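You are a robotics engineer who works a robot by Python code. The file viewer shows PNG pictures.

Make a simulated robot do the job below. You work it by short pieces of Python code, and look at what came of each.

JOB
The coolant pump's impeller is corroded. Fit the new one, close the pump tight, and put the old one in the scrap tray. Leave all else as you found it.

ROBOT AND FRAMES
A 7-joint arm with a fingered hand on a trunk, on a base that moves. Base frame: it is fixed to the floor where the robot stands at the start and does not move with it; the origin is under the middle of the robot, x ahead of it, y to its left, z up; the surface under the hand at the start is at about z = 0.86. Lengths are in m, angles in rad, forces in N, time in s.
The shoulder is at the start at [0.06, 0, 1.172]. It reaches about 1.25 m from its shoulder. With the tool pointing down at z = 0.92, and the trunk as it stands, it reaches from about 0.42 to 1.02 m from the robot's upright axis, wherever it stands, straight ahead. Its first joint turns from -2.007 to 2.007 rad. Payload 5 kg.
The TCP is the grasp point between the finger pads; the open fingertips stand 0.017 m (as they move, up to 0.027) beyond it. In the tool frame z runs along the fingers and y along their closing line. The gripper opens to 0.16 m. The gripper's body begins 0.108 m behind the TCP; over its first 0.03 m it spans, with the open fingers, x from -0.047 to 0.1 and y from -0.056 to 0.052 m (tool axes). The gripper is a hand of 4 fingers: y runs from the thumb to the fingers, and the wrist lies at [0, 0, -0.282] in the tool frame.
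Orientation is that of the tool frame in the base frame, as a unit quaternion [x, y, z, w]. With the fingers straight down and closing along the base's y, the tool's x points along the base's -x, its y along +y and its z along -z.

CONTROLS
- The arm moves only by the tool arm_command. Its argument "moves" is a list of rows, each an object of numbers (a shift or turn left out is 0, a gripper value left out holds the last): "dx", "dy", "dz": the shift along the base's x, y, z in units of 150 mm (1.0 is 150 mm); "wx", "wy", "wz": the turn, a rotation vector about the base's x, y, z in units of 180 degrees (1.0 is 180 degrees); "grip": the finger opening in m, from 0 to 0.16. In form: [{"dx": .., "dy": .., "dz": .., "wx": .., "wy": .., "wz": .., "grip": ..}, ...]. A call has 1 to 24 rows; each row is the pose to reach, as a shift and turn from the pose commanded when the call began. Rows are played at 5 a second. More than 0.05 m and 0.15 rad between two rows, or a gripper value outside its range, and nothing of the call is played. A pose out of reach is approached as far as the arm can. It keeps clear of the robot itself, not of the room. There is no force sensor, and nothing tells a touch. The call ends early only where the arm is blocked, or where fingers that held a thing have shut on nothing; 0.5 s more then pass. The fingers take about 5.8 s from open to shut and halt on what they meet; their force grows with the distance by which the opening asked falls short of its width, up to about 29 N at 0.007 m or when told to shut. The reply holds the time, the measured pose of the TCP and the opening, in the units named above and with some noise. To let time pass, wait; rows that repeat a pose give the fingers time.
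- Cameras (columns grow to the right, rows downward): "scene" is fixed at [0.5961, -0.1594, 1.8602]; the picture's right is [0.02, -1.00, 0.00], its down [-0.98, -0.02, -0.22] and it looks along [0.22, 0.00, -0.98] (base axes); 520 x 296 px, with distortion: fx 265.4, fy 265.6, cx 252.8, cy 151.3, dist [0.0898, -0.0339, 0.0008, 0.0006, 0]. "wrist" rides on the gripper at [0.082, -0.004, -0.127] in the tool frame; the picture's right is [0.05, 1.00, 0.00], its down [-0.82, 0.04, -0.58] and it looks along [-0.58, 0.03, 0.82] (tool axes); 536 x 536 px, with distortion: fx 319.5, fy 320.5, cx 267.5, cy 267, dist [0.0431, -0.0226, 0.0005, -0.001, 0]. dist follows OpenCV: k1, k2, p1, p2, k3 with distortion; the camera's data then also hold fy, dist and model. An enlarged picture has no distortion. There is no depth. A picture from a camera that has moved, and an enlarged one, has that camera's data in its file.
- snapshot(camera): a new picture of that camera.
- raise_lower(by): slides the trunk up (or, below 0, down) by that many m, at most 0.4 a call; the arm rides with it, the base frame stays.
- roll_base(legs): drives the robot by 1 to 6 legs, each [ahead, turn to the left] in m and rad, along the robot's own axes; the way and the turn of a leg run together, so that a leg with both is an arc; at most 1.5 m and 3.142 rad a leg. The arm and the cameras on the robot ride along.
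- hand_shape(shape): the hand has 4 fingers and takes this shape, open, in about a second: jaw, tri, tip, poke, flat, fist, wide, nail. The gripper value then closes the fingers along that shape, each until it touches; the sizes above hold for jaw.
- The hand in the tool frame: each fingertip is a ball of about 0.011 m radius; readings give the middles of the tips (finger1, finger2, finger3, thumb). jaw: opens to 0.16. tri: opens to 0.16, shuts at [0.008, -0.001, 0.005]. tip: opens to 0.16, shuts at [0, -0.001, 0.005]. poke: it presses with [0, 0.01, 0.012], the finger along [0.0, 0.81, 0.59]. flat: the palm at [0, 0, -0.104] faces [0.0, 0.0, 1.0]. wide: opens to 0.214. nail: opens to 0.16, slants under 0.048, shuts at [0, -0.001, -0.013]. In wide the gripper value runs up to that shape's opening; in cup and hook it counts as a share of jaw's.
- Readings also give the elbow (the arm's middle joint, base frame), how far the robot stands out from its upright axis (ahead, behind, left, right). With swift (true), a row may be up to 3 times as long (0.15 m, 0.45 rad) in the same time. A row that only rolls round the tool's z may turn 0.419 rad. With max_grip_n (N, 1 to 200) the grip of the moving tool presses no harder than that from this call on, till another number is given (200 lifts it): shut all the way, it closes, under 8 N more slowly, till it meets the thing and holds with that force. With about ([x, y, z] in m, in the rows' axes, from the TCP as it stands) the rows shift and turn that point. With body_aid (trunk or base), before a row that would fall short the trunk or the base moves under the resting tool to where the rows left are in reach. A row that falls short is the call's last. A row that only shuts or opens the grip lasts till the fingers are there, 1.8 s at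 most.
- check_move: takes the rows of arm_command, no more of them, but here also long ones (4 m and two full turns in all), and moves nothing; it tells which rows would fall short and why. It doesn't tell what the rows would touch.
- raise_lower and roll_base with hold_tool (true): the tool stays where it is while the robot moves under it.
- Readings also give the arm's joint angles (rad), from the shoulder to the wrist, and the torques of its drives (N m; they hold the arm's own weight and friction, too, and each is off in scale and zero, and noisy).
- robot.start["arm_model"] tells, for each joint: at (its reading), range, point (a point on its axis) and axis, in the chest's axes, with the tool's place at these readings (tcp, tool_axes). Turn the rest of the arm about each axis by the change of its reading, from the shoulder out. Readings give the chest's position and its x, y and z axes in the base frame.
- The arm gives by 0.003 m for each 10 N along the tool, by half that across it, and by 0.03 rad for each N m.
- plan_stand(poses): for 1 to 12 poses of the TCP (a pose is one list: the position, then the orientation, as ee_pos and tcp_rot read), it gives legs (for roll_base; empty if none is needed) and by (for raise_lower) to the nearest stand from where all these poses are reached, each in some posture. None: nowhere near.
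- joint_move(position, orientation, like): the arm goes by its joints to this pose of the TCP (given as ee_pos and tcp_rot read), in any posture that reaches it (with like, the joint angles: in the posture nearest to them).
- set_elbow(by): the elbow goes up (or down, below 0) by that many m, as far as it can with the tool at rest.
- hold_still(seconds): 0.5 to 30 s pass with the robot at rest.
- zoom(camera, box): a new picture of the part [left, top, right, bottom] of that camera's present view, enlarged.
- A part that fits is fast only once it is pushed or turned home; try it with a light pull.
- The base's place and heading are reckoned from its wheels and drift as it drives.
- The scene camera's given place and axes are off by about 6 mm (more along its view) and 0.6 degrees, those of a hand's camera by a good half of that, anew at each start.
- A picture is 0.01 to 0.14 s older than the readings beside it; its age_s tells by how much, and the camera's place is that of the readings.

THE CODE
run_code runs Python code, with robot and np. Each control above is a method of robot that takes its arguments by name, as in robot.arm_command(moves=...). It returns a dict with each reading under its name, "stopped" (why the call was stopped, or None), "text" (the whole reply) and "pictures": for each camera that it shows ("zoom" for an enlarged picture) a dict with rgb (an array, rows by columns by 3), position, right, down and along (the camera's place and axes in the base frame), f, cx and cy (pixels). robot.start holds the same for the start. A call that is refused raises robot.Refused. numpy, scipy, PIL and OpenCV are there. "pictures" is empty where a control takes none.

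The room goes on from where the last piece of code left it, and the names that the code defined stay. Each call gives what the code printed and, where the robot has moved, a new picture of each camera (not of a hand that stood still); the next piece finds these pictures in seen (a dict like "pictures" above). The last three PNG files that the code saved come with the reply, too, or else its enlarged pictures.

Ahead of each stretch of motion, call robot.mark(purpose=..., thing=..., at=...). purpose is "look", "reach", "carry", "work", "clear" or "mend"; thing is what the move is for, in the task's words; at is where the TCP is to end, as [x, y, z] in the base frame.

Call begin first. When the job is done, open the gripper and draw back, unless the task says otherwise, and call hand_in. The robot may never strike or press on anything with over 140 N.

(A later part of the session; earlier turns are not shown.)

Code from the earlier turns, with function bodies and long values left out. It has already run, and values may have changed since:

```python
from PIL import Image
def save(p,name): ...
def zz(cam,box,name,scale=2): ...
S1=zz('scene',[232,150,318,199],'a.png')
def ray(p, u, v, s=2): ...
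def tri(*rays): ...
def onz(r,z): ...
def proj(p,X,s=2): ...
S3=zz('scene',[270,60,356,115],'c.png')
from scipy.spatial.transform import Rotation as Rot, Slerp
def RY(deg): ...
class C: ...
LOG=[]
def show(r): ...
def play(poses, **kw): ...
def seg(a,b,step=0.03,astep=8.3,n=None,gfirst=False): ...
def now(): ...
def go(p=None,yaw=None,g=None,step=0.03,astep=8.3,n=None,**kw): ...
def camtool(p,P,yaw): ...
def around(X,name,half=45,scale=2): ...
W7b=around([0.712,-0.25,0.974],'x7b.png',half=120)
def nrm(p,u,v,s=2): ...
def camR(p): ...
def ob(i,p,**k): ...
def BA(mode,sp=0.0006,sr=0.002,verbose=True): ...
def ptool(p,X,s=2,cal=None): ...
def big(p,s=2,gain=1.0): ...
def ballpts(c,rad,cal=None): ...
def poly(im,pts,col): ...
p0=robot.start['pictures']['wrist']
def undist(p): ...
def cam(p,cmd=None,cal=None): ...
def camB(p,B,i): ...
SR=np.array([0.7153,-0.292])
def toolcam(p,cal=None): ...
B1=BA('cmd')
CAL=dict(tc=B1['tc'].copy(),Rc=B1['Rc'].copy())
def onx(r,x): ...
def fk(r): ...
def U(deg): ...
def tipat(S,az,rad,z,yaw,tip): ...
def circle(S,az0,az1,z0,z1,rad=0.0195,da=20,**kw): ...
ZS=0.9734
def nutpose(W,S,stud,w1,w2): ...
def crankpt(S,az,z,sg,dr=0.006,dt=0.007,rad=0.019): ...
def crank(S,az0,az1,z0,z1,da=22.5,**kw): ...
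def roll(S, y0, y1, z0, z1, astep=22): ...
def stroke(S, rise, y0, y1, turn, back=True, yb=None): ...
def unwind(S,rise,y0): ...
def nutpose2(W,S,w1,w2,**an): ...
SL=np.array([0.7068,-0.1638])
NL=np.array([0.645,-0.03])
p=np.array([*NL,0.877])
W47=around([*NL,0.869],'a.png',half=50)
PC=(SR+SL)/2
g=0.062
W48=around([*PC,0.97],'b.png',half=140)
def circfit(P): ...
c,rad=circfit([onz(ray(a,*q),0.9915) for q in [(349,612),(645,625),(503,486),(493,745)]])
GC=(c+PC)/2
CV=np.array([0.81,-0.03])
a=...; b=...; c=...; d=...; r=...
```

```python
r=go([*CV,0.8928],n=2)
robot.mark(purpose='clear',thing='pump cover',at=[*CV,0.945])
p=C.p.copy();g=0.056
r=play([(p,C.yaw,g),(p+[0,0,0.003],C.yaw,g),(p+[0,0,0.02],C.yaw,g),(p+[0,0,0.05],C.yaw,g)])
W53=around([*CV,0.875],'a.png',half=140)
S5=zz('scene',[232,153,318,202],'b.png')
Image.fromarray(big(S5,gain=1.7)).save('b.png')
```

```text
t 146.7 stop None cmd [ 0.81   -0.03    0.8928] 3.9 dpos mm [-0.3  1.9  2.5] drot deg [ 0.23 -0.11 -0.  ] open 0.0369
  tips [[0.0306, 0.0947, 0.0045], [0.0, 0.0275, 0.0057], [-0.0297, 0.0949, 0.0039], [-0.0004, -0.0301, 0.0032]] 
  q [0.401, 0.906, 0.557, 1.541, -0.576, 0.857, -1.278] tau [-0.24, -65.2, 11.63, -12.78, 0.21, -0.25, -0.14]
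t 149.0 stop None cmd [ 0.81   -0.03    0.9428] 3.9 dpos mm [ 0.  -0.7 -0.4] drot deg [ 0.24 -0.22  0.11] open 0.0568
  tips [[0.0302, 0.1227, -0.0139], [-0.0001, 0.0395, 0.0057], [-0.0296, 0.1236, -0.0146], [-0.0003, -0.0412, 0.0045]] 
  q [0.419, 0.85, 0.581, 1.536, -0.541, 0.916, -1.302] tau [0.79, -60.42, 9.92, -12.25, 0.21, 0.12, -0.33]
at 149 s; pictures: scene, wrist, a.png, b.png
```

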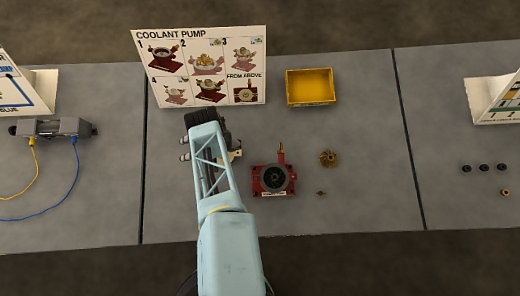

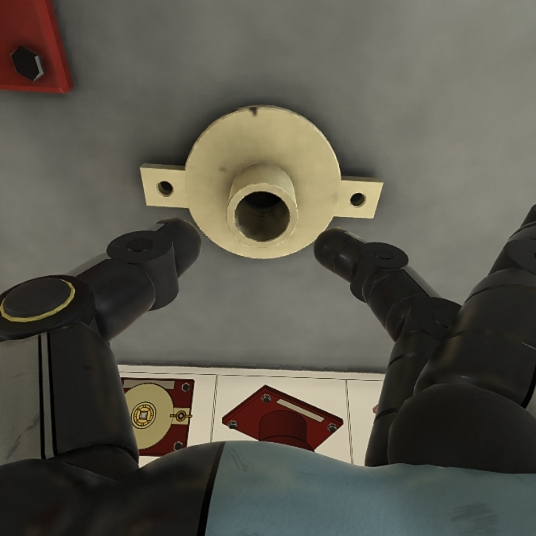

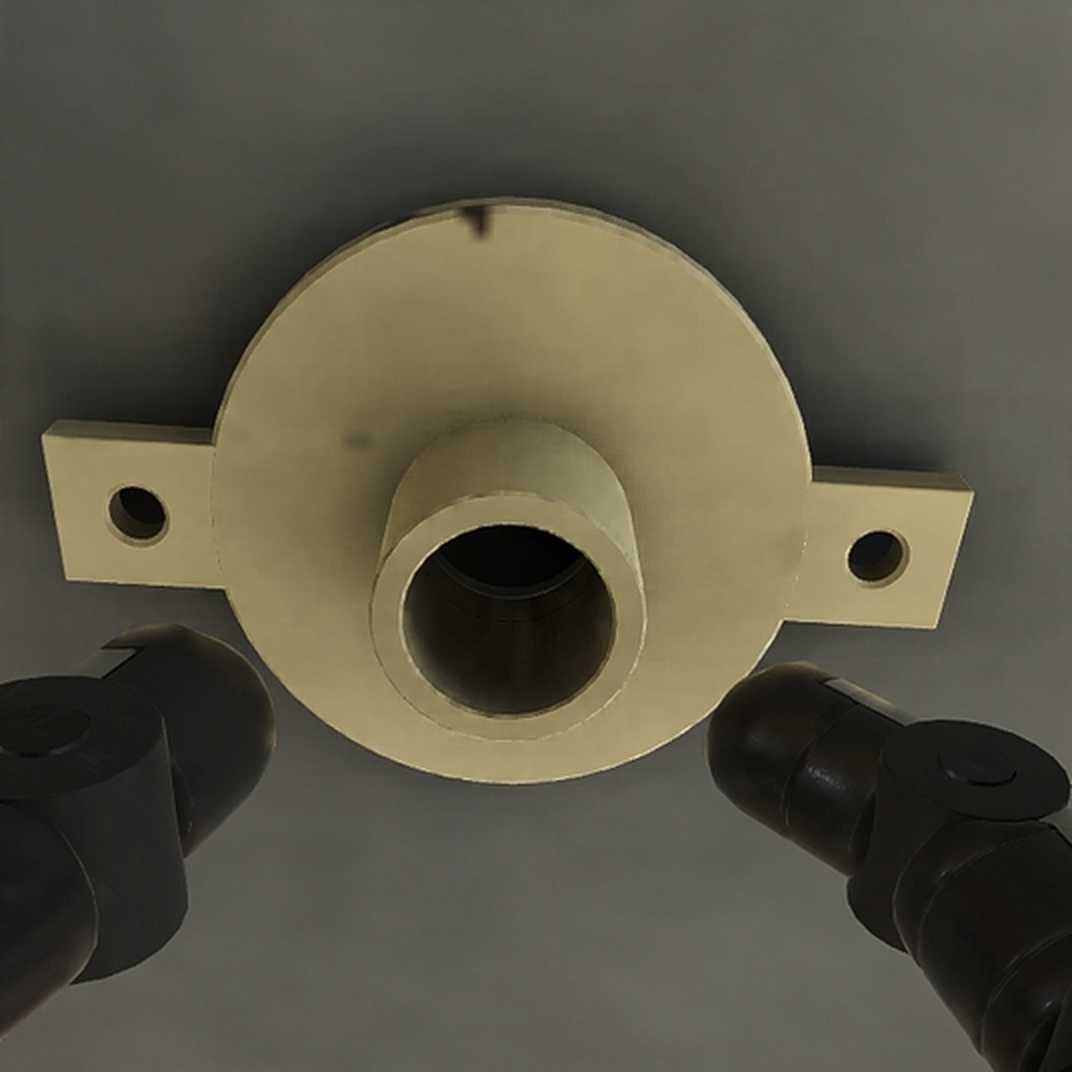

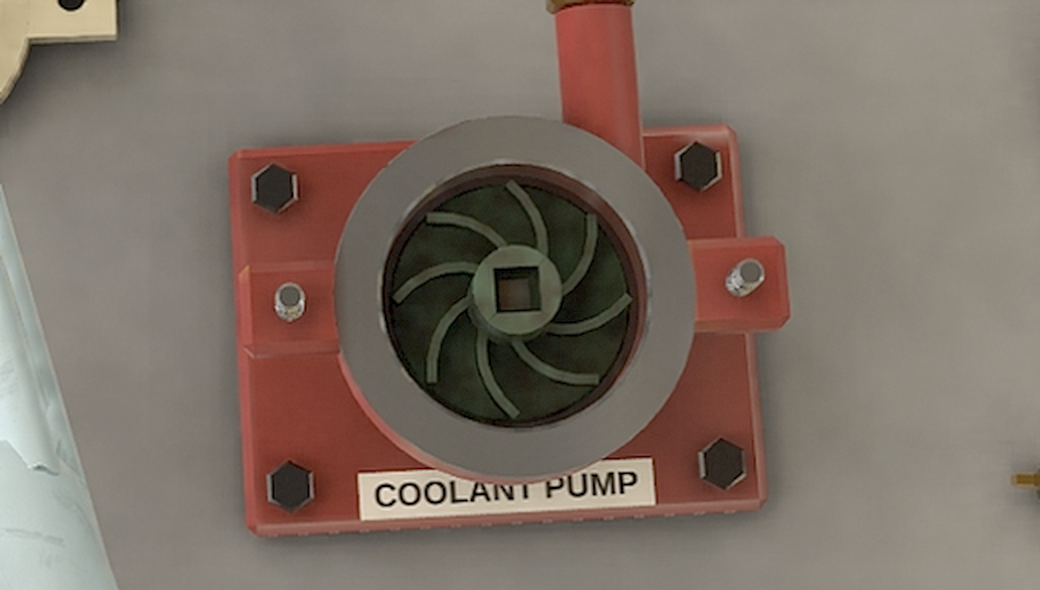

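```python
q=camB(undist(p0),B1,0)
so=np.array([*SR,ZS])-onz(ray(S1,749,308),ZS);print(so)
S3c=dict(S3);S3c['position']=S3['position']+so
for u,v in [((536,786),(264,462)),((341,788),(764,436)),((537,862),(233,110)),((369,864),(718,86)),((535,753),(250,503))]:
    print(tri(ray(q,*u),ray(S3c,*v)))
def Rt(yaw,tilt,az):
    # tool pointing outwards along azimuth az by tilt
    return Rot.from_rotvec(np.radians(tilt)*np.array([*U(az-90),0]))*RY(yaw)
def chk(poses):
    rows=[]
    for P,Rm in poses:
        w=(Rm*RY(C.yaw).inv()).as_rotvec()/np.pi;d=(np.array(P)-C.p)/.15
        rows.append(dict(dx=d[0],dy=d[1],dz=d[2],wx=w[0],wy=w[1],wz=w[2]))
    print(robot.check_move(moves=rows)['text'])
print(Rt(0,20,0).apply([0,0,1]))
for tilt in (0,20,28,35):
    print(tilt);chk([([*PC,1.02],Rt(-14,tilt,-14)),([1.06,-0.36,0.98],Rt(-14,tilt,-14)),([1.06,-0.36,0.9],Rt(-14,tilt,-14))])
print(robot.plan_stand(poses=[[1.07,-0.36,0.9,*RY(4).as_quat()],[1.07,-0.36,0.98,*RY(4).as_quat()]])['text'])
sc=robot.start['pictures']['scene']
print([onz(ray(cam(W7b),*u),0.86) for u in [(510,993),(1070,999)]])
```

```text
[-0.0003  0.0027  0.    ]
(array([ 1.006 , -0.2868,  0.8936]), [0.0018455343417407284, 0.0018455343417407356])
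(array([ 1.0203, -0.4681,  0.8921]), [0.0011387318530769156, 0.0011387318530768648])
(array([ 1.1465, -0.278 ,  0.8914]), [0.001096645082174206, 0.00109664508217412])
(array([ 1.1594, -0.4572,  0.8918]), [0.002054662722376504, 0.002054662722376498])
(array([ 1.0048, -0.287 ,  0.8586]), [0.0009853176451568083, 0.0009853176451569525])
[ 0.342   0.     -0.9397]
0
would fall short: row 2, 3 (row 2: the arm is stretched; short by 0.103 m and 0.0 rad; no clear posture reaches the last pose from here; it does with the base 0.2 m ahead and 0.0 to the left; with body_aid the robot looks for a place from which the rows are in reach)
fingertips at the last pose, as now bent (base frame): [[1.061, -0.233, 0.915], [1.07, -0.322, 0.895], [1.119, -0.246, 0.916], [1.05, -0.399, 0.897]]
20
would fall short: row 2, 3 (row 2: the arm is stretched; short by 0.005 m and 0.0 rad; no clear posture reaches the last pose from here; it does with the base 0.1 m ahead and 0.0 to the left; it does with the tool turned by [-0.122, -0.506, 0.0] rad about the base axes; with body_aid the robot looks for a place from which the rows are in reach)
fingertips at the last pose, as now bent (base frame): [[1.058, -0.232, 0.904], [1.072, -0.322, 0.896], [1.112, -0.245, 0.926], [1.052, -0.399, 0.897]]
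28
every row is in reach
fingertips at the last pose, as now bent (base frame): [[1.058, -0.232, 0.899], [1.072, -0.322, 0.896], [1.109, -0.244, 0.929], [1.052, -0.4, 0.898]]
35
every row is in reach
fingertips at the last pose, as now bent (base frame): [[1.058, -0.232, 0.895], [1.073, -0.322, 0.896], [1.106, -0.243, 0.931], [1.052, -0.4, 0.898]]
legs: [[0.0, -0.244], [0.3092, 0.0], [0.0, 0.244]]
by: 0.0
[array([ 0.5157, -0.2207,  0.86  ]), array([ 0.5271, -0.3846,  0.86  ])]
at 149 s; pictures: scene, wrist
```

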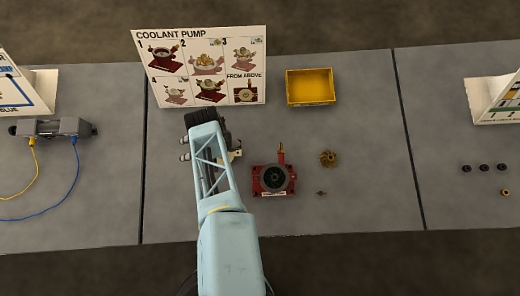

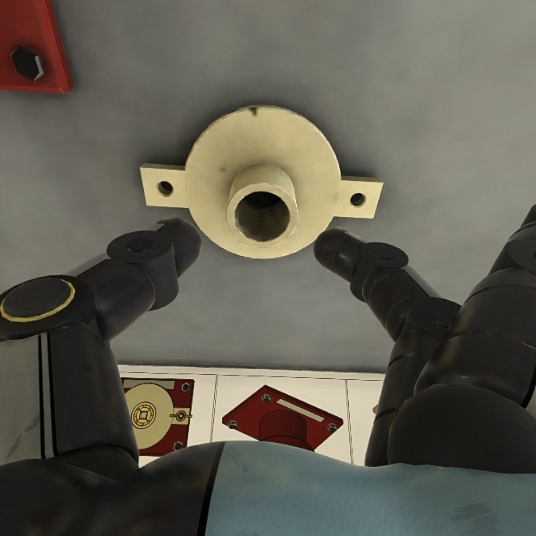

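```python
C.tilt=0.0
def RT(yaw,tilt): return Rt(yaw,tilt,yaw)
def show(r):
    Rm=Rot.from_quat(r['tcp_rot']); e=(Rm*RT(C.yaw,C.tilt).inv()).as_rotvec()
    print('t',r['time'],'stop',r['stopped'],'cmd',C.p,round(C.yaw,1),'dpos mm',np.round((np.array(r['ee_pos'])-C.p)*1000,1),'drot deg',np.round(np.degrees(e),2),'open',r['opening'])
    print('  tips',r['fingertips'],'\n  q',r['joint angles'],'tau',r['joint torques'])
def playt(poses,tilts,**kw):
    if np.isscalar(tilts): tilts=[tilts]*len(poses)
    rows=[]
    for (p,y,g),t in zip(poses,tilts):
        w=(RT(y,t)*RT(C.yaw,C.tilt).inv()).as_rotvec()/np.pi;d=(np.array(p)-C.p)/.15
        rows.append(dict(dx=float(d[0]),dy=float(d[1]),dz=float(d[2]),wx=float(w[0]),wy=float(w[1]),wz=float(w[2]),grip=float(g)))
    r=robot.arm_command(moves=rows,**kw)
    C.p=np.array(poses[-1][0],float);C.yaw=float(poses[-1][1]);C.g=float(poses[-1][2]);C.tilt=float(tilts[-1])
    C.r=r;LOG.append((C.p.copy(),C.yaw,C.g,r)); show(r)
    if r['stopped']: print(r['text'])
    return r
_around=around
def around(*a,**k):
    q=_around(*a,**k);q['tilt']=C.tilt;return q
def cam(p,cmd=None,cal=None):
    cal=cal or CAL
    P,yaw=cmd if cmd is not None else p['cmd']
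    Rm=RT(yaw,p.get('tilt',0)).as_matrix();Rc=Rm@cal['Rc']
    q=dict(p);q['position']=P+Rm@cal['tc'];q['right'],q['down'],q['along']=Rc.T;return q
robot.mark(purpose='reach',thing='old impeller',at=[*PC,0.962])
g=0.036
a=([0.80,-0.05,1.01],3.9,g);b=([0.76,-0.13,1.035],3.9,g);c=([0.712,-0.22,1.025],3.9,g);d=([PC[0]-0.002,PC[1],1.0],3.9,g)
rows=seg(now(),a,0.036,gfirst=True)+seg(a,b,0.036)+seg(b,c,0.036)+seg(c,d,0.015)
r=playt(rows,[min(30,30*(k+1)/(len(rows)-2)) for k in range(len(rows))])
W54=around([*PC,0.955],'a.png',half=130)
Image.fromarray(big(W54,gain=1.6)).save('a.png')
W55=around([*PC,0.955],'b.png',half=50)
Image.fromarray(big(W55,gain=1.8)).save('b.png')
```

```text
t 151.3 stop None cmd [ 0.709  -0.2279  1.    ] 3.9 dpos mm [1.4 1.7 0.9] drot deg [0.35 0.1  0.11] open 0.0355
  tips [[0.0296, 0.1253, -0.0149], [0.0008, 0.0285, 0.0057], [-0.0302, 0.1222, -0.0129], [0.0, -0.0307, 0.0041]] 
  q [0.998, 0.571, 0.696, 2.063, -0.536, 0.182, -1.6] tau [0.63, -45.04, 8.37, -10.6, 0.05, -0.82, -0.12]
at 151 s; pictures: scene, wrist, a.png, b.png
```

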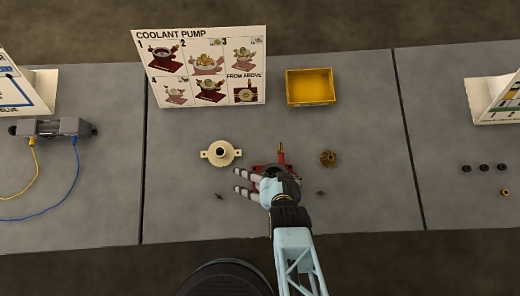

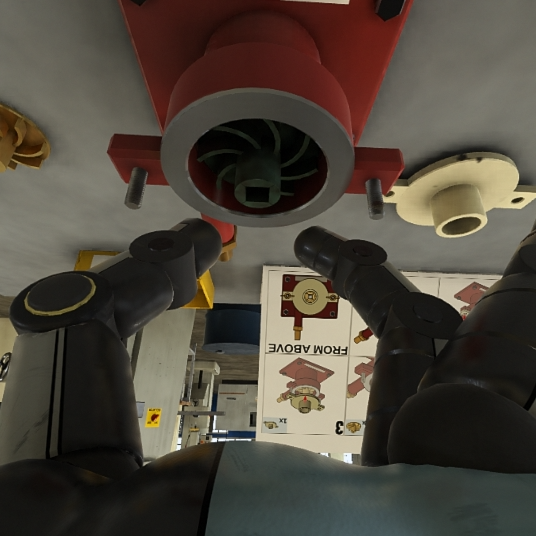

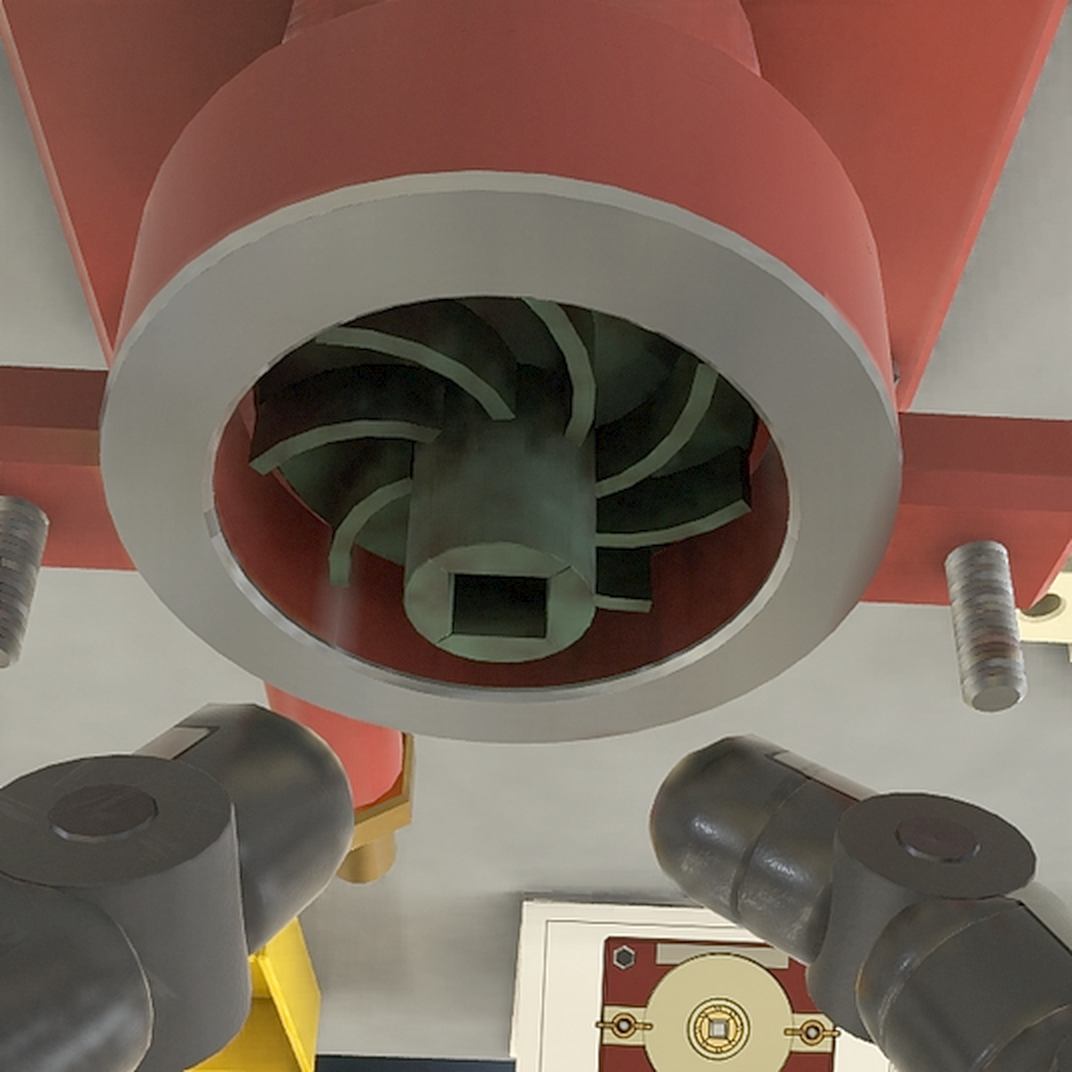

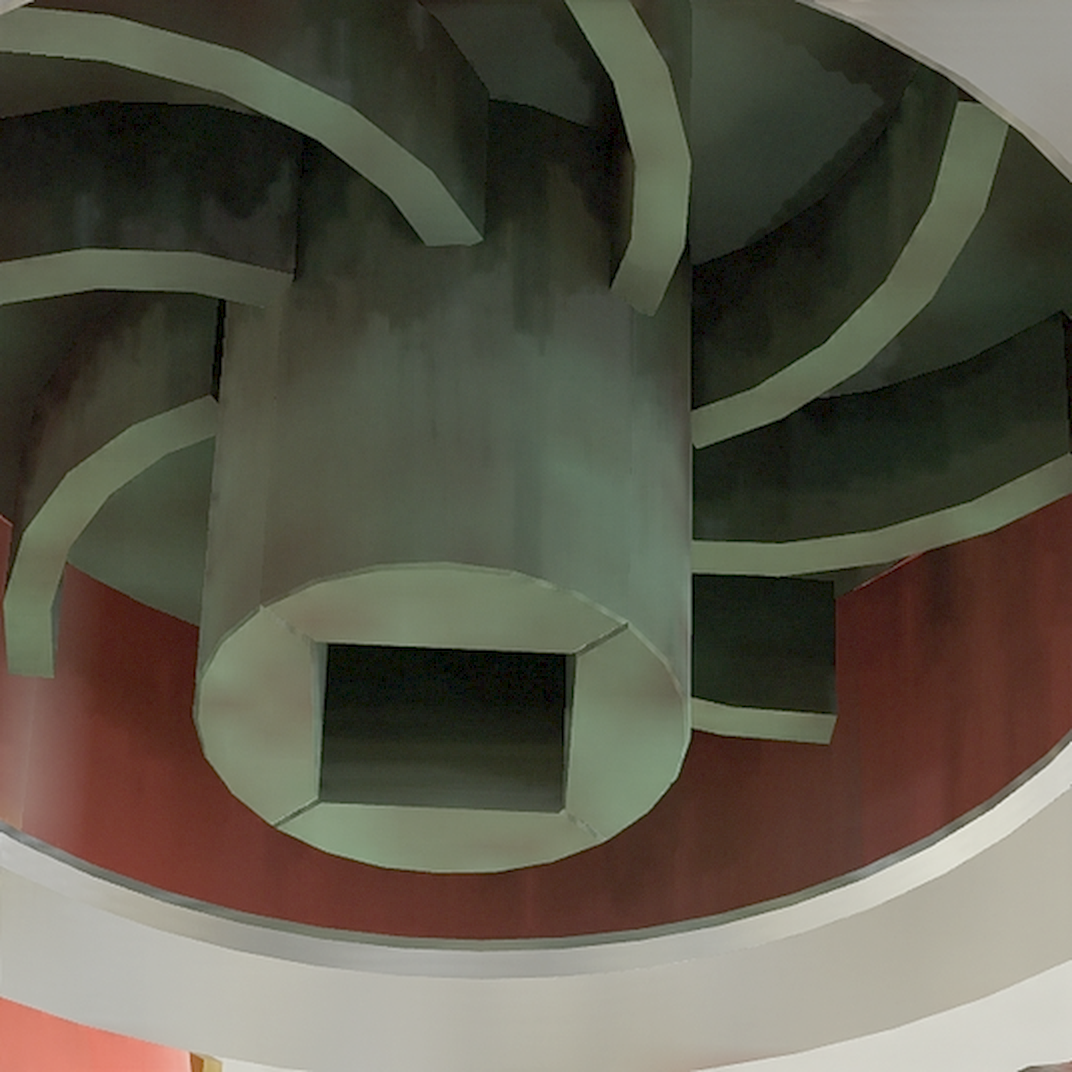

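```python
a=cam(W54);b=cam(W55)
def onaxis(r,S):
    o,d=r;t=((np.array(S)-o[:2])@d[:2])/(d[:2]@d[:2]);return o+t*d
print('studL',onaxis(ray(a,996,696),SL))
for z in (0.950,0.952,0.954,0.956):
    print(z,'inner',circfit([onz(ray(a,*q),z) for q in [(204,490),(490,296),(800,500),(505,701),(300,333),(720,648),(290,640)]]),'outer',circfit([onz(ray(a,*q),z) for q in [(102,455),(490,191),(900,490),(500,744)]]))
cs=[(316,641),(578,654),(565,812),(320,801)]
for z in (0.958,0.961,0.964):
    P=np.array([onz(ray(b,*q),z) for q in cs]);print(z,P.mean(0),np.linalg.norm(P-np.roll(P,1,0),axis=1),np.degrees(np.arctan2(*(P[1]-P[0]+P[2]-P[3])[1::-1])),circfit([onz(ray(b,*q),z) for q in [(193,712),(440,563),(692,720),(450,874)]]))
W56=around([*SR,0.965],'a.png',half=45,scale=2)
```

```text
studL [ 0.7073 -0.1647  0.9732]
0.95 inner (array([ 0.7138, -0.2291]), np.float64(0.040150533369035804)) outer (array([ 0.7141, -0.2288]), np.float64(0.052659990104444394))
0.952 inner (array([ 0.7114, -0.2292]), np.float64(0.03948160769980614)) outer (array([ 0.7117, -0.2289]), np.float64(0.051782651345364236))
0.954 inner (array([ 0.709 , -0.2293]), np.float64(0.03881268203057853)) outer (array([ 0.7093, -0.2291]), np.float64(0.050905312586296596))
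0.956 inner (array([ 0.7066, -0.2294]), np.float64(0.03814375636134435)) outer (array([ 0.7069, -0.2292]), np.float64(0.050027973827224376))
0.958 [ 0.718  -0.2285  0.958 ] [0.0136 0.0134 0.0136 0.0134] 93.7740213363704 (array([ 0.7179, -0.2286]), np.float64(0.013192950380424708))
0.961 [ 0.714  -0.2287  0.961 ] [0.0133 0.013  0.0132 0.013 ] 93.77402133637082 (array([ 0.714 , -0.2288]), np.float64(0.01283970916495487))
0.964 [ 0.71   -0.2289  0.964 ] [0.0129 0.0127 0.0128 0.0127] 93.77402133637052 (array([ 0.71 , -0.229]), np.float64(0.012486467949492753))
at 151 s; pictures: a.png
```

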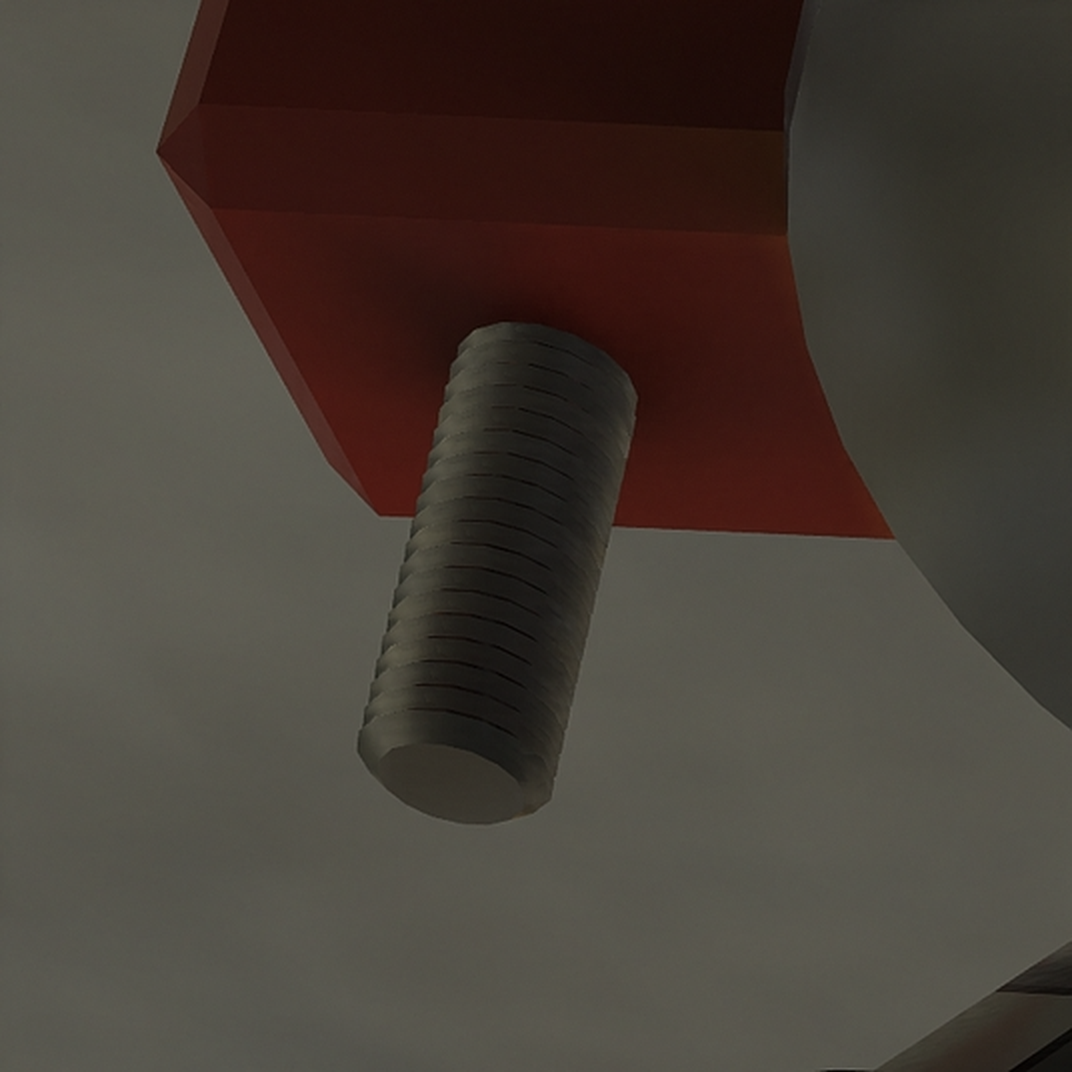

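```python
print(onaxis(ray(cam(W56),454,784),SR))
GI=np.array([0.7088,-0.2281,0.962]);g=0.031
r=playt(seg(now(),(GI+[0,0,0.012],3.9,g),0.013,gfirst=True)+seg((GI+[0,0,0.012],3.9,g),(GI,3.9,g),0.004),30)
W57=around([*PC,0.958],'a.png',half=130);Image.fromarray(big(W57,gain=1.6)).save('a.png')
```

```text
[ 0.715  -0.2927  0.9746]
t 152.9 stop None cmd [ 0.7088 -0.2281  0.962 ] 3.9 dpos mm [0.7 0.  3.2] drot deg [ 0.04  0.2  -0.09] open 0.0306
  tips [[0.03, 0.1158, -0.0065], [0.0004, 0.0256, 0.0055], [-0.0298, 0.1251, -0.0143], [0.0, -0.0269, 0.0038]] 
  q [0.925, 0.607, 0.597, 2.075, -0.567, 0.106, -1.58] tau [1.44, -44.24, 5.72, -8.58, 0.08, -0.58, -0.21]
at 153 s; pictures: scene, wrist, a.png
```

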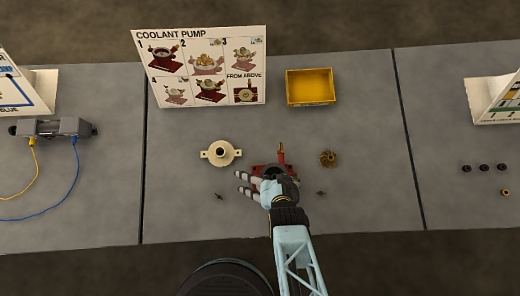

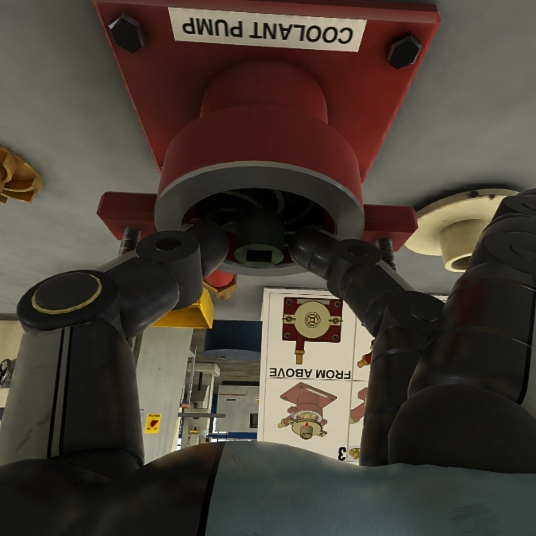

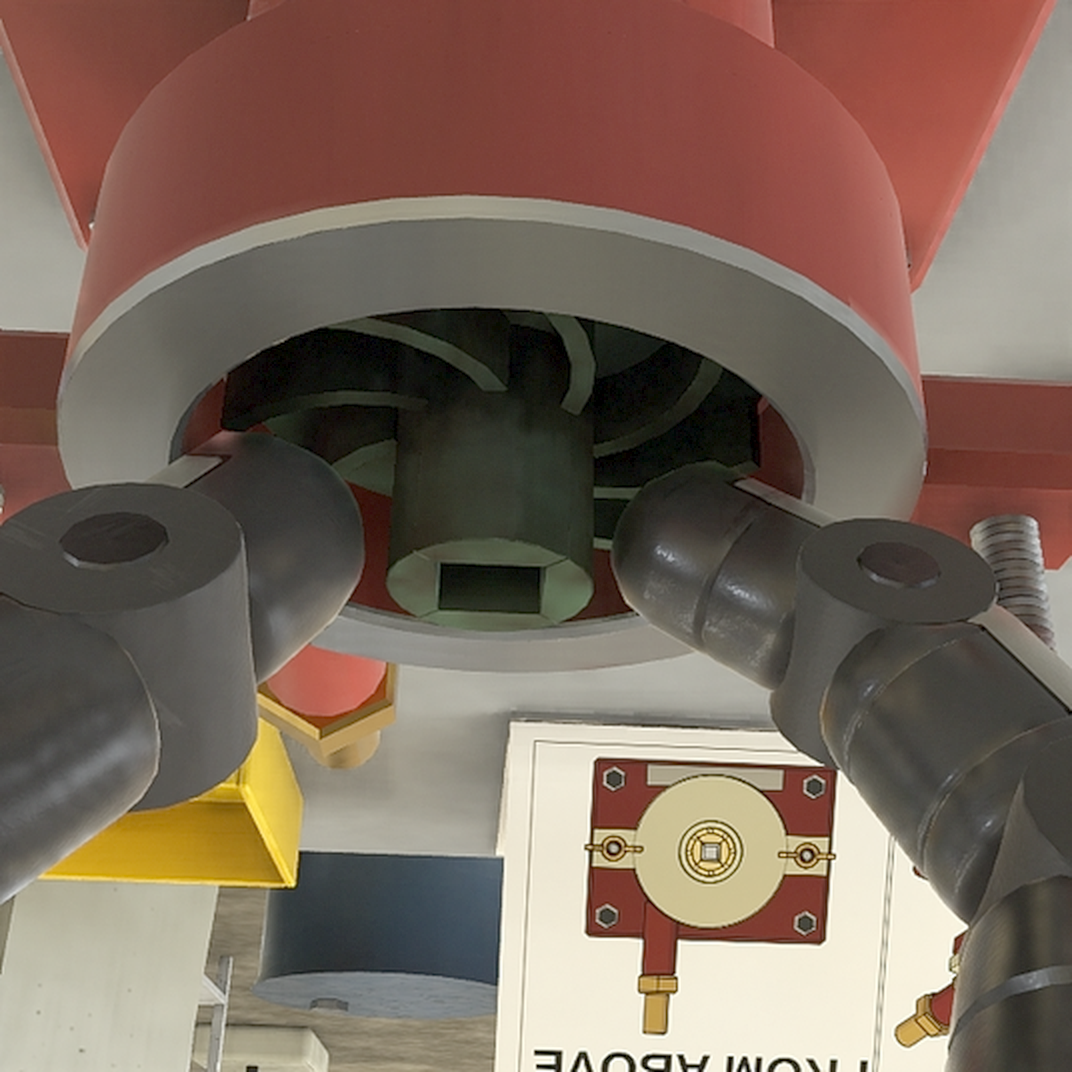

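```python
p=GI-[0,0,0.001]
r=playt([(p,3.9,0.026),(p,3.9,0.012)],30,max_grip_n=22)
TR=np.array([1.062,-0.352])
robot.mark(purpose='carry',thing='old impeller',at=[*TR,0.895])
r=playt(seg(now(),(GI+[0,0,0.008],3.9,C.g),0.003),30)
W58=around([*PC,0.958],'a.png',half=130);Image.fromarray(big(W58,gain=1.6)).save('a.png')
```

```text
t 154.0 stop None cmd [ 0.7088 -0.2281  0.961 ] 3.9 dpos mm [0.6 0.5 1.7] drot deg [0.23 0.21 0.08] open 0.0236
  tips [[0.0301, 0.1056, -0.0004], [0.0004, 0.0202, 0.0048], [-0.0305, 0.109, -0.0016], [0.0003, -0.0219, 0.0041]] 
  q [0.92, 0.609, 0.592, 2.075, -0.567, 0.103, -1.576] tau [0.88, -46.44, 8.22, -9.6, 0.17, -0.79, -0.36]
t 155.0 stop None cmd [ 0.7088 -0.2281  0.97  ] 3.9 dpos mm [ 0.2 -0.5  1.1] drot deg [ 0.15  0.21 -0.06] open 0.0216
  tips [[0.0301, 0.0946, 0.004], [0.0004, 0.0202, 0.0048], [-0.0298, 0.0942, 0.0049], [0.0003, -0.0219, 0.0041]] 
  q [0.939, 0.6, 0.614, 2.075, -0.564, 0.12, -1.58] tau [-0.02, -48.48, 9.04, -10.97, 0.16, -1.09, -0.25]
at 155 s; pictures: scene, wrist, a.png
```

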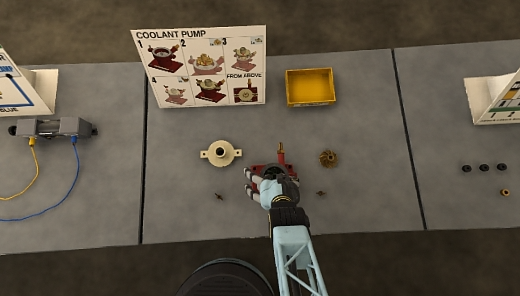

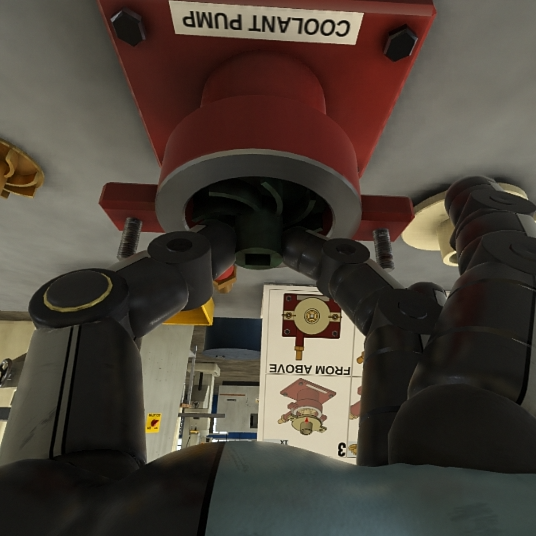

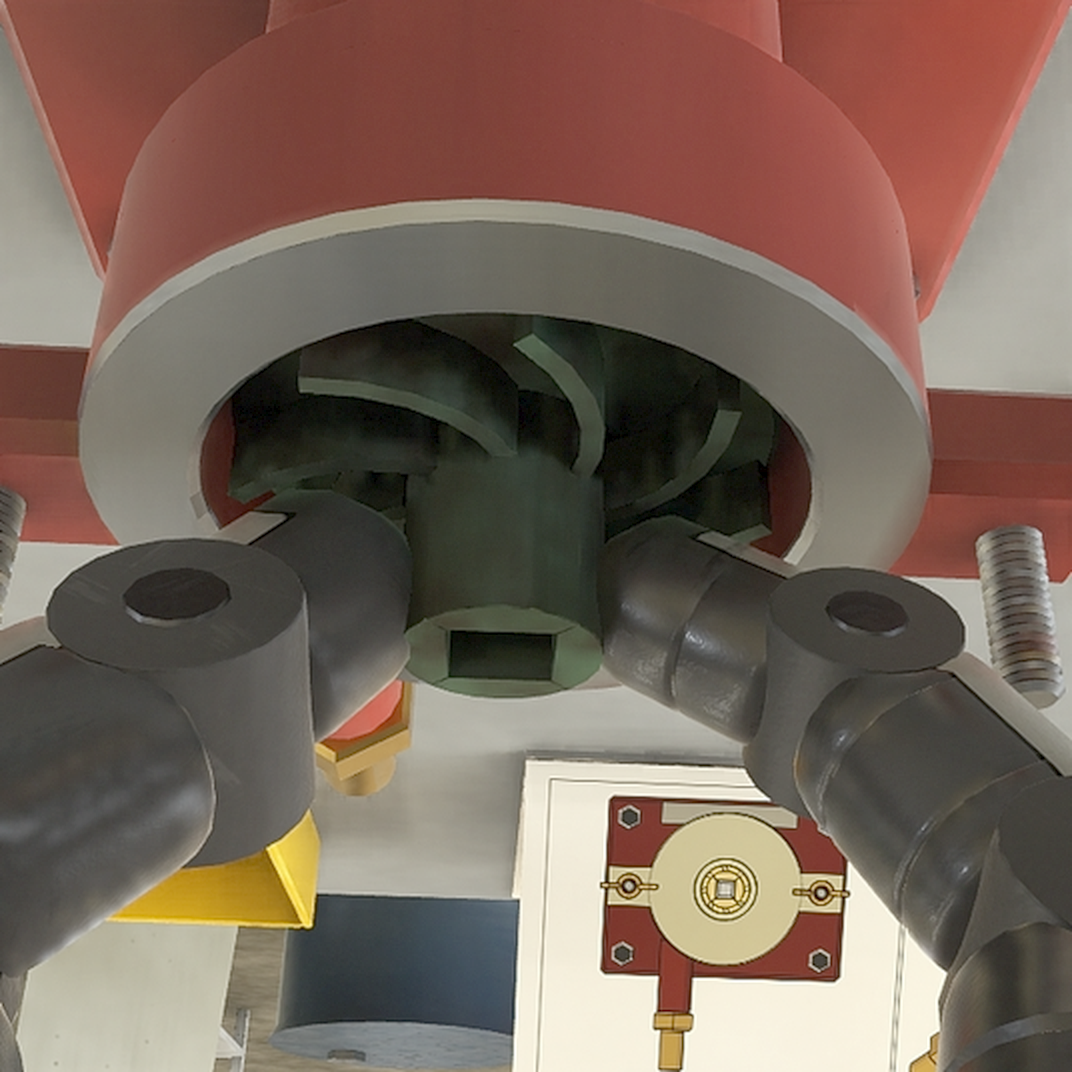

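```python
print('card corner',onz(ray(S3c,9,463),0.86), tri(ray(S3c,9,463),ray(q,623,767)))
r=playt(seg(now(),(GI+[0,0,0.034],3.9,C.g),0.005)+seg((GI+[0,0,0.034],3.9,C.g),(GI+[0,0,0.06],3.9,C.g),0.013),30)
W59=around([*PC,0.98],'a.png',half=130);Image.fromarray(big(W59,gain=1.6)).save('a.png')
TR=np.array([1.06,-0.357])
def chk2(Ps): print(robot.check_move(moves=[dict(zip(('dx','dy','dz'),map(float,(np.array(P)-C.p)/.15))) for P in Ps])['text'])
chk2([[0.96,-0.32,1.02],[1.04,-0.35,0.98],[*TR,0.945],[*TR,0.893]])
```

```text
card corner [ 1.0188 -0.1983  0.86  ] (array([ 1.0182, -0.1985,  0.8614]), [0.00020243906003509433, 0.00020243906003515434])
t 157.0 stop None cmd [ 0.7088 -0.2281  1.022 ] 3.9 dpos mm [-0.6 -0.8  1.2] drot deg [ 0.14  0.43 -0.06] open 0.022
  tips [[0.0301, 0.0946, 0.004], [0.0004, 0.0202, 0.0048], [-0.0299, 0.0954, 0.0039], [0.0003, -0.0219, 0.0041]] 
  q [1.056, 0.55, 0.764, 2.058, -0.522, 0.23, -1.614] tau [-0.05, -44.24, 9.77, -12.52, -0.01, -1.15, -0.28]
every row is in reach
fingertips at the last pose, as now bent (base frame): [[1.03, -0.263, 0.876], [1.061, -0.337, 0.89], [1.082, -0.26, 0.905], [1.063, -0.378, 0.892]]
at 157 s; pictures: scene, wrist, a.png
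```

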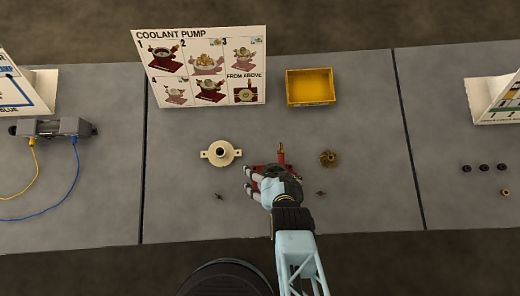

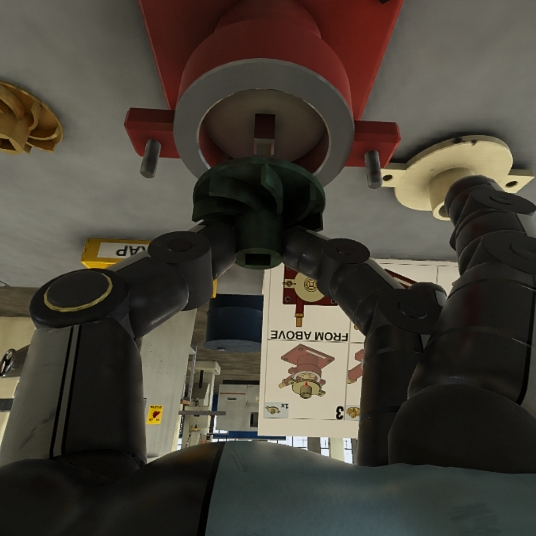

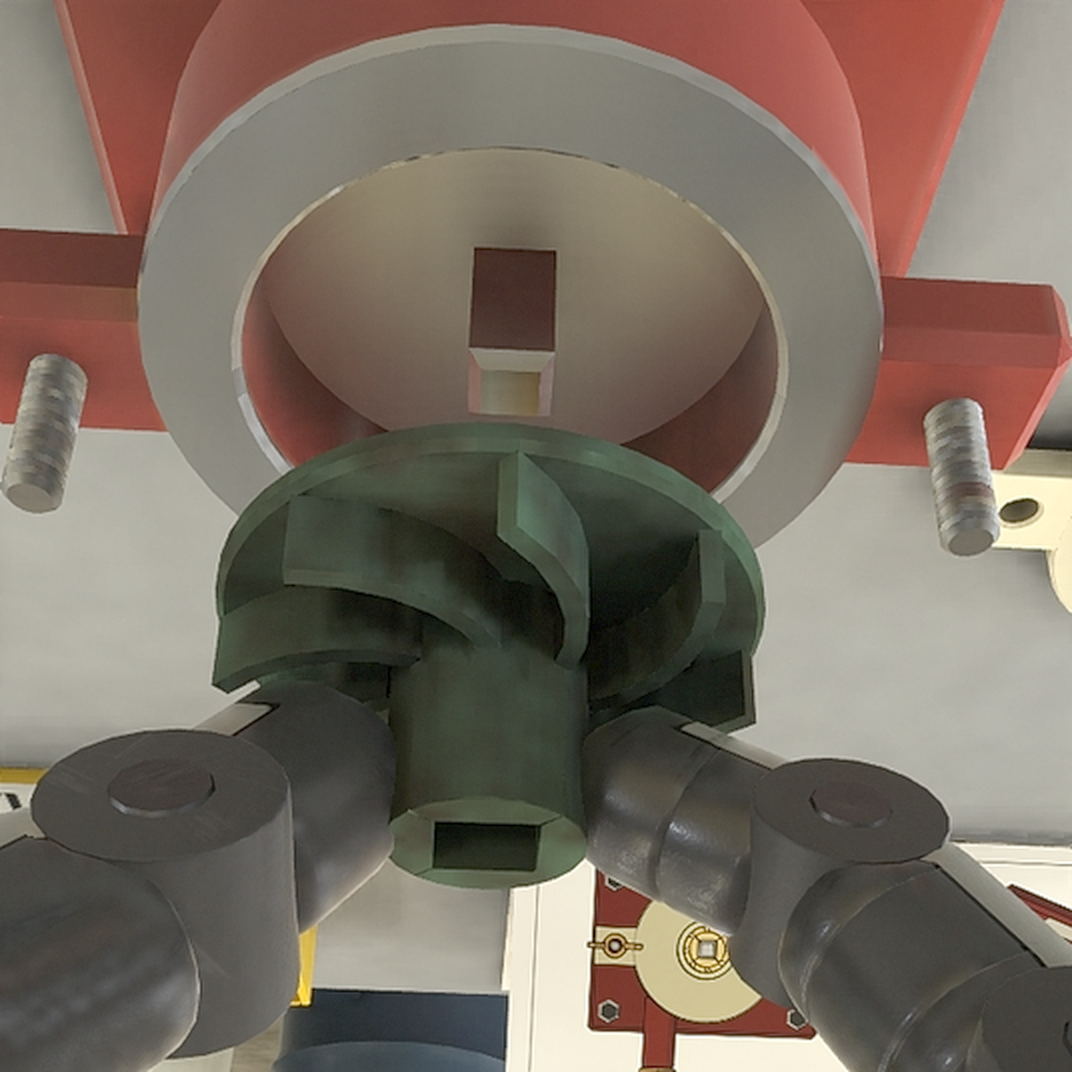

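```python
a=cam(W59);print('shaft top',onaxis(ray(a,510,393),PC),onaxis(ray(a,29,498),SR),onaxis(ray(a,971,541),SL))
a=([0.84,-0.31,1.025],3.9,C.g);b=([0.96,-0.35,1.01],3.9,C.g);c=([1.045,-0.357,0.97],3.9,C.g);d=([*TR,0.938],3.9,C.g)
r=playt([(C.p+[0.012,-0.007,0.002],3.9,C.g)]+seg((C.p+[0.012,-0.007,0.002],3.9,C.g),a,0.03)+seg(a,b,0.033)+seg(b,c,0.025)+seg(c,d,0.013),30)
W60=around([*TR,0.9],'a.png',half=200);Image.fromarray(big(W60,gain=1.3)).save('a.png')
S6=zz('scene',[255,55,355,125],'b.png')
```

```text
shaft top [ 0.711  -0.2266  0.953 ] [ 0.7161 -0.2898  0.9747] [ 0.7068 -0.1638  0.9751]
t 160.9 stop None cmd [ 1.06  -0.357  0.938] 3.9 dpos mm [-1.2  0.9 -0.7] drot deg [-0.15 -0.05  0.21] open 0.022
  tips [[0.0301, 0.0946, 0.004], [0.0004, 0.0202, 0.0048], [-0.0299, 0.0954, 0.0039], [0.0003, -0.0219, 0.0041]] 
  q [0.62, 1.306, 0.721, 0.691, -0.559, 0.801, -1.894] tau [-0.48, -81.0, 11.32, -13.49, 0.34, -1.01, -0.23]
at 161 s; pictures: scene, wrist, a.png, b.png
```

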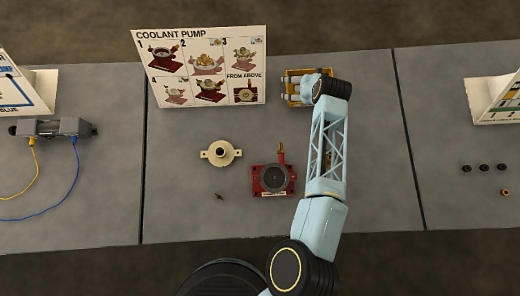

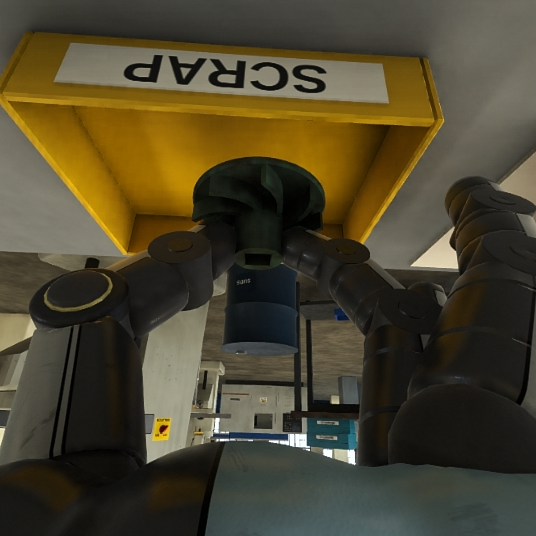

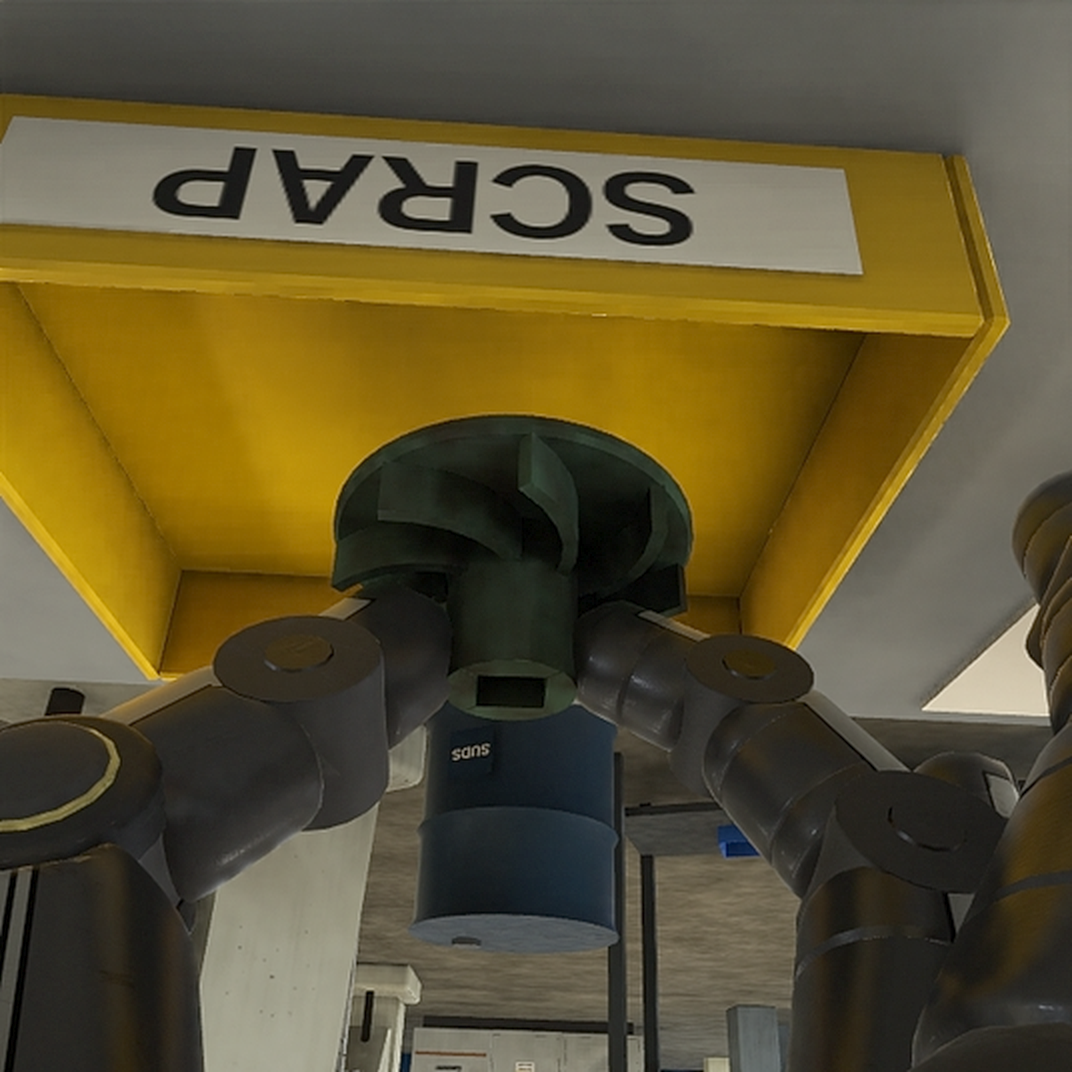

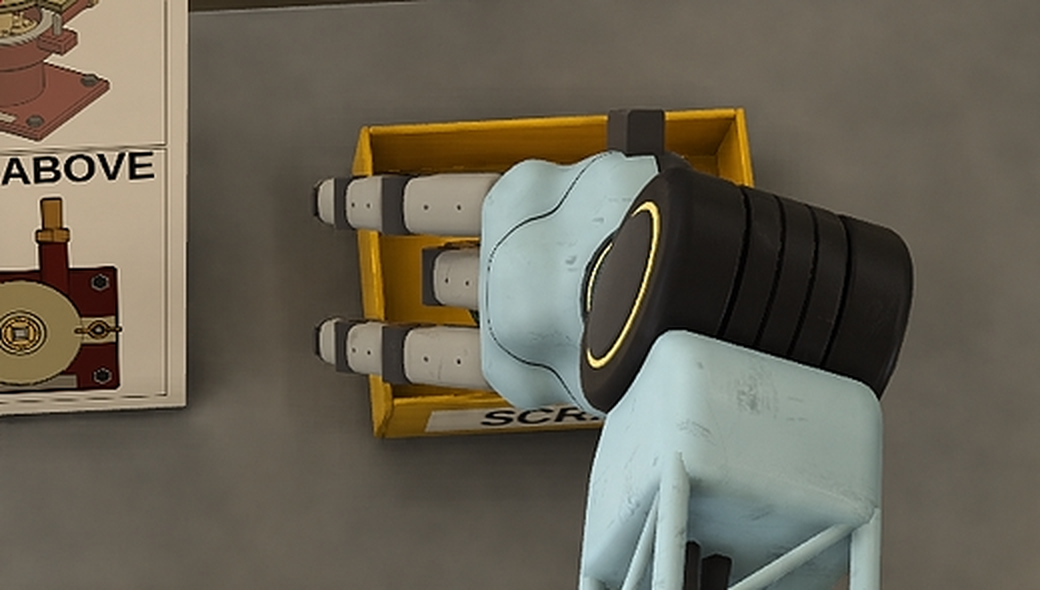

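```python
a=cam(W60);x=onz(ray(a,963,157),0.86);print(x,onaxis(ray(a,1008,320),x[:2]))
for z in (0.861,0.863,0.865): print(onz(ray(a,865,335),z),onz(ray(a,740,598),z),onz(ray(a,181,570),z))
TR=np.array([1.064,-0.355])
r=playt(seg(now(),([*TR,0.905],3.9,C.g),0.012)+seg(([*TR,0.905],3.9,C.g),([*TR,0.8935],3.9,C.g),0.004),30)
W61=around([*TR,0.89],'a.png',half=200);Image.fromarray(big(W61,gain=1.3)).save('a.png')
```

```text
[ 1.0076 -0.287   0.86  ] [ 1.0076 -0.287   0.8981]
[ 1.0442 -0.2872  0.861 ] [ 1.1461 -0.2801  0.861 ] [ 1.1558 -0.4529  0.861 ]
[ 1.0425 -0.2882  0.863 ] [ 1.143  -0.2812  0.863 ] [ 1.1526 -0.4517  0.863 ]
[ 1.0408 -0.2893  0.865 ] [ 1.1399 -0.2824  0.865 ] [ 1.1494 -0.4505  0.865 ]
t 163.0 stop None cmd [ 1.064  -0.355   0.8935] 3.9 dpos mm [0.2 1.5 1.8] drot deg [-0.15 -0.16  0.21] open 0.022
  tips [[0.0301, 0.0946, 0.004], [0.0004, 0.0202, 0.0048], [-0.0299, 0.0954, 0.0039], [0.0003, -0.0219, 0.0041]] 
  q [0.602, 1.365, 0.71, 0.656, -0.559, 0.77, -1.908] tau [-0.38, -79.48, 10.86, -12.63, 0.47, -0.92, -0.17]
at 163 s; pictures: scene, wrist, a.png
```

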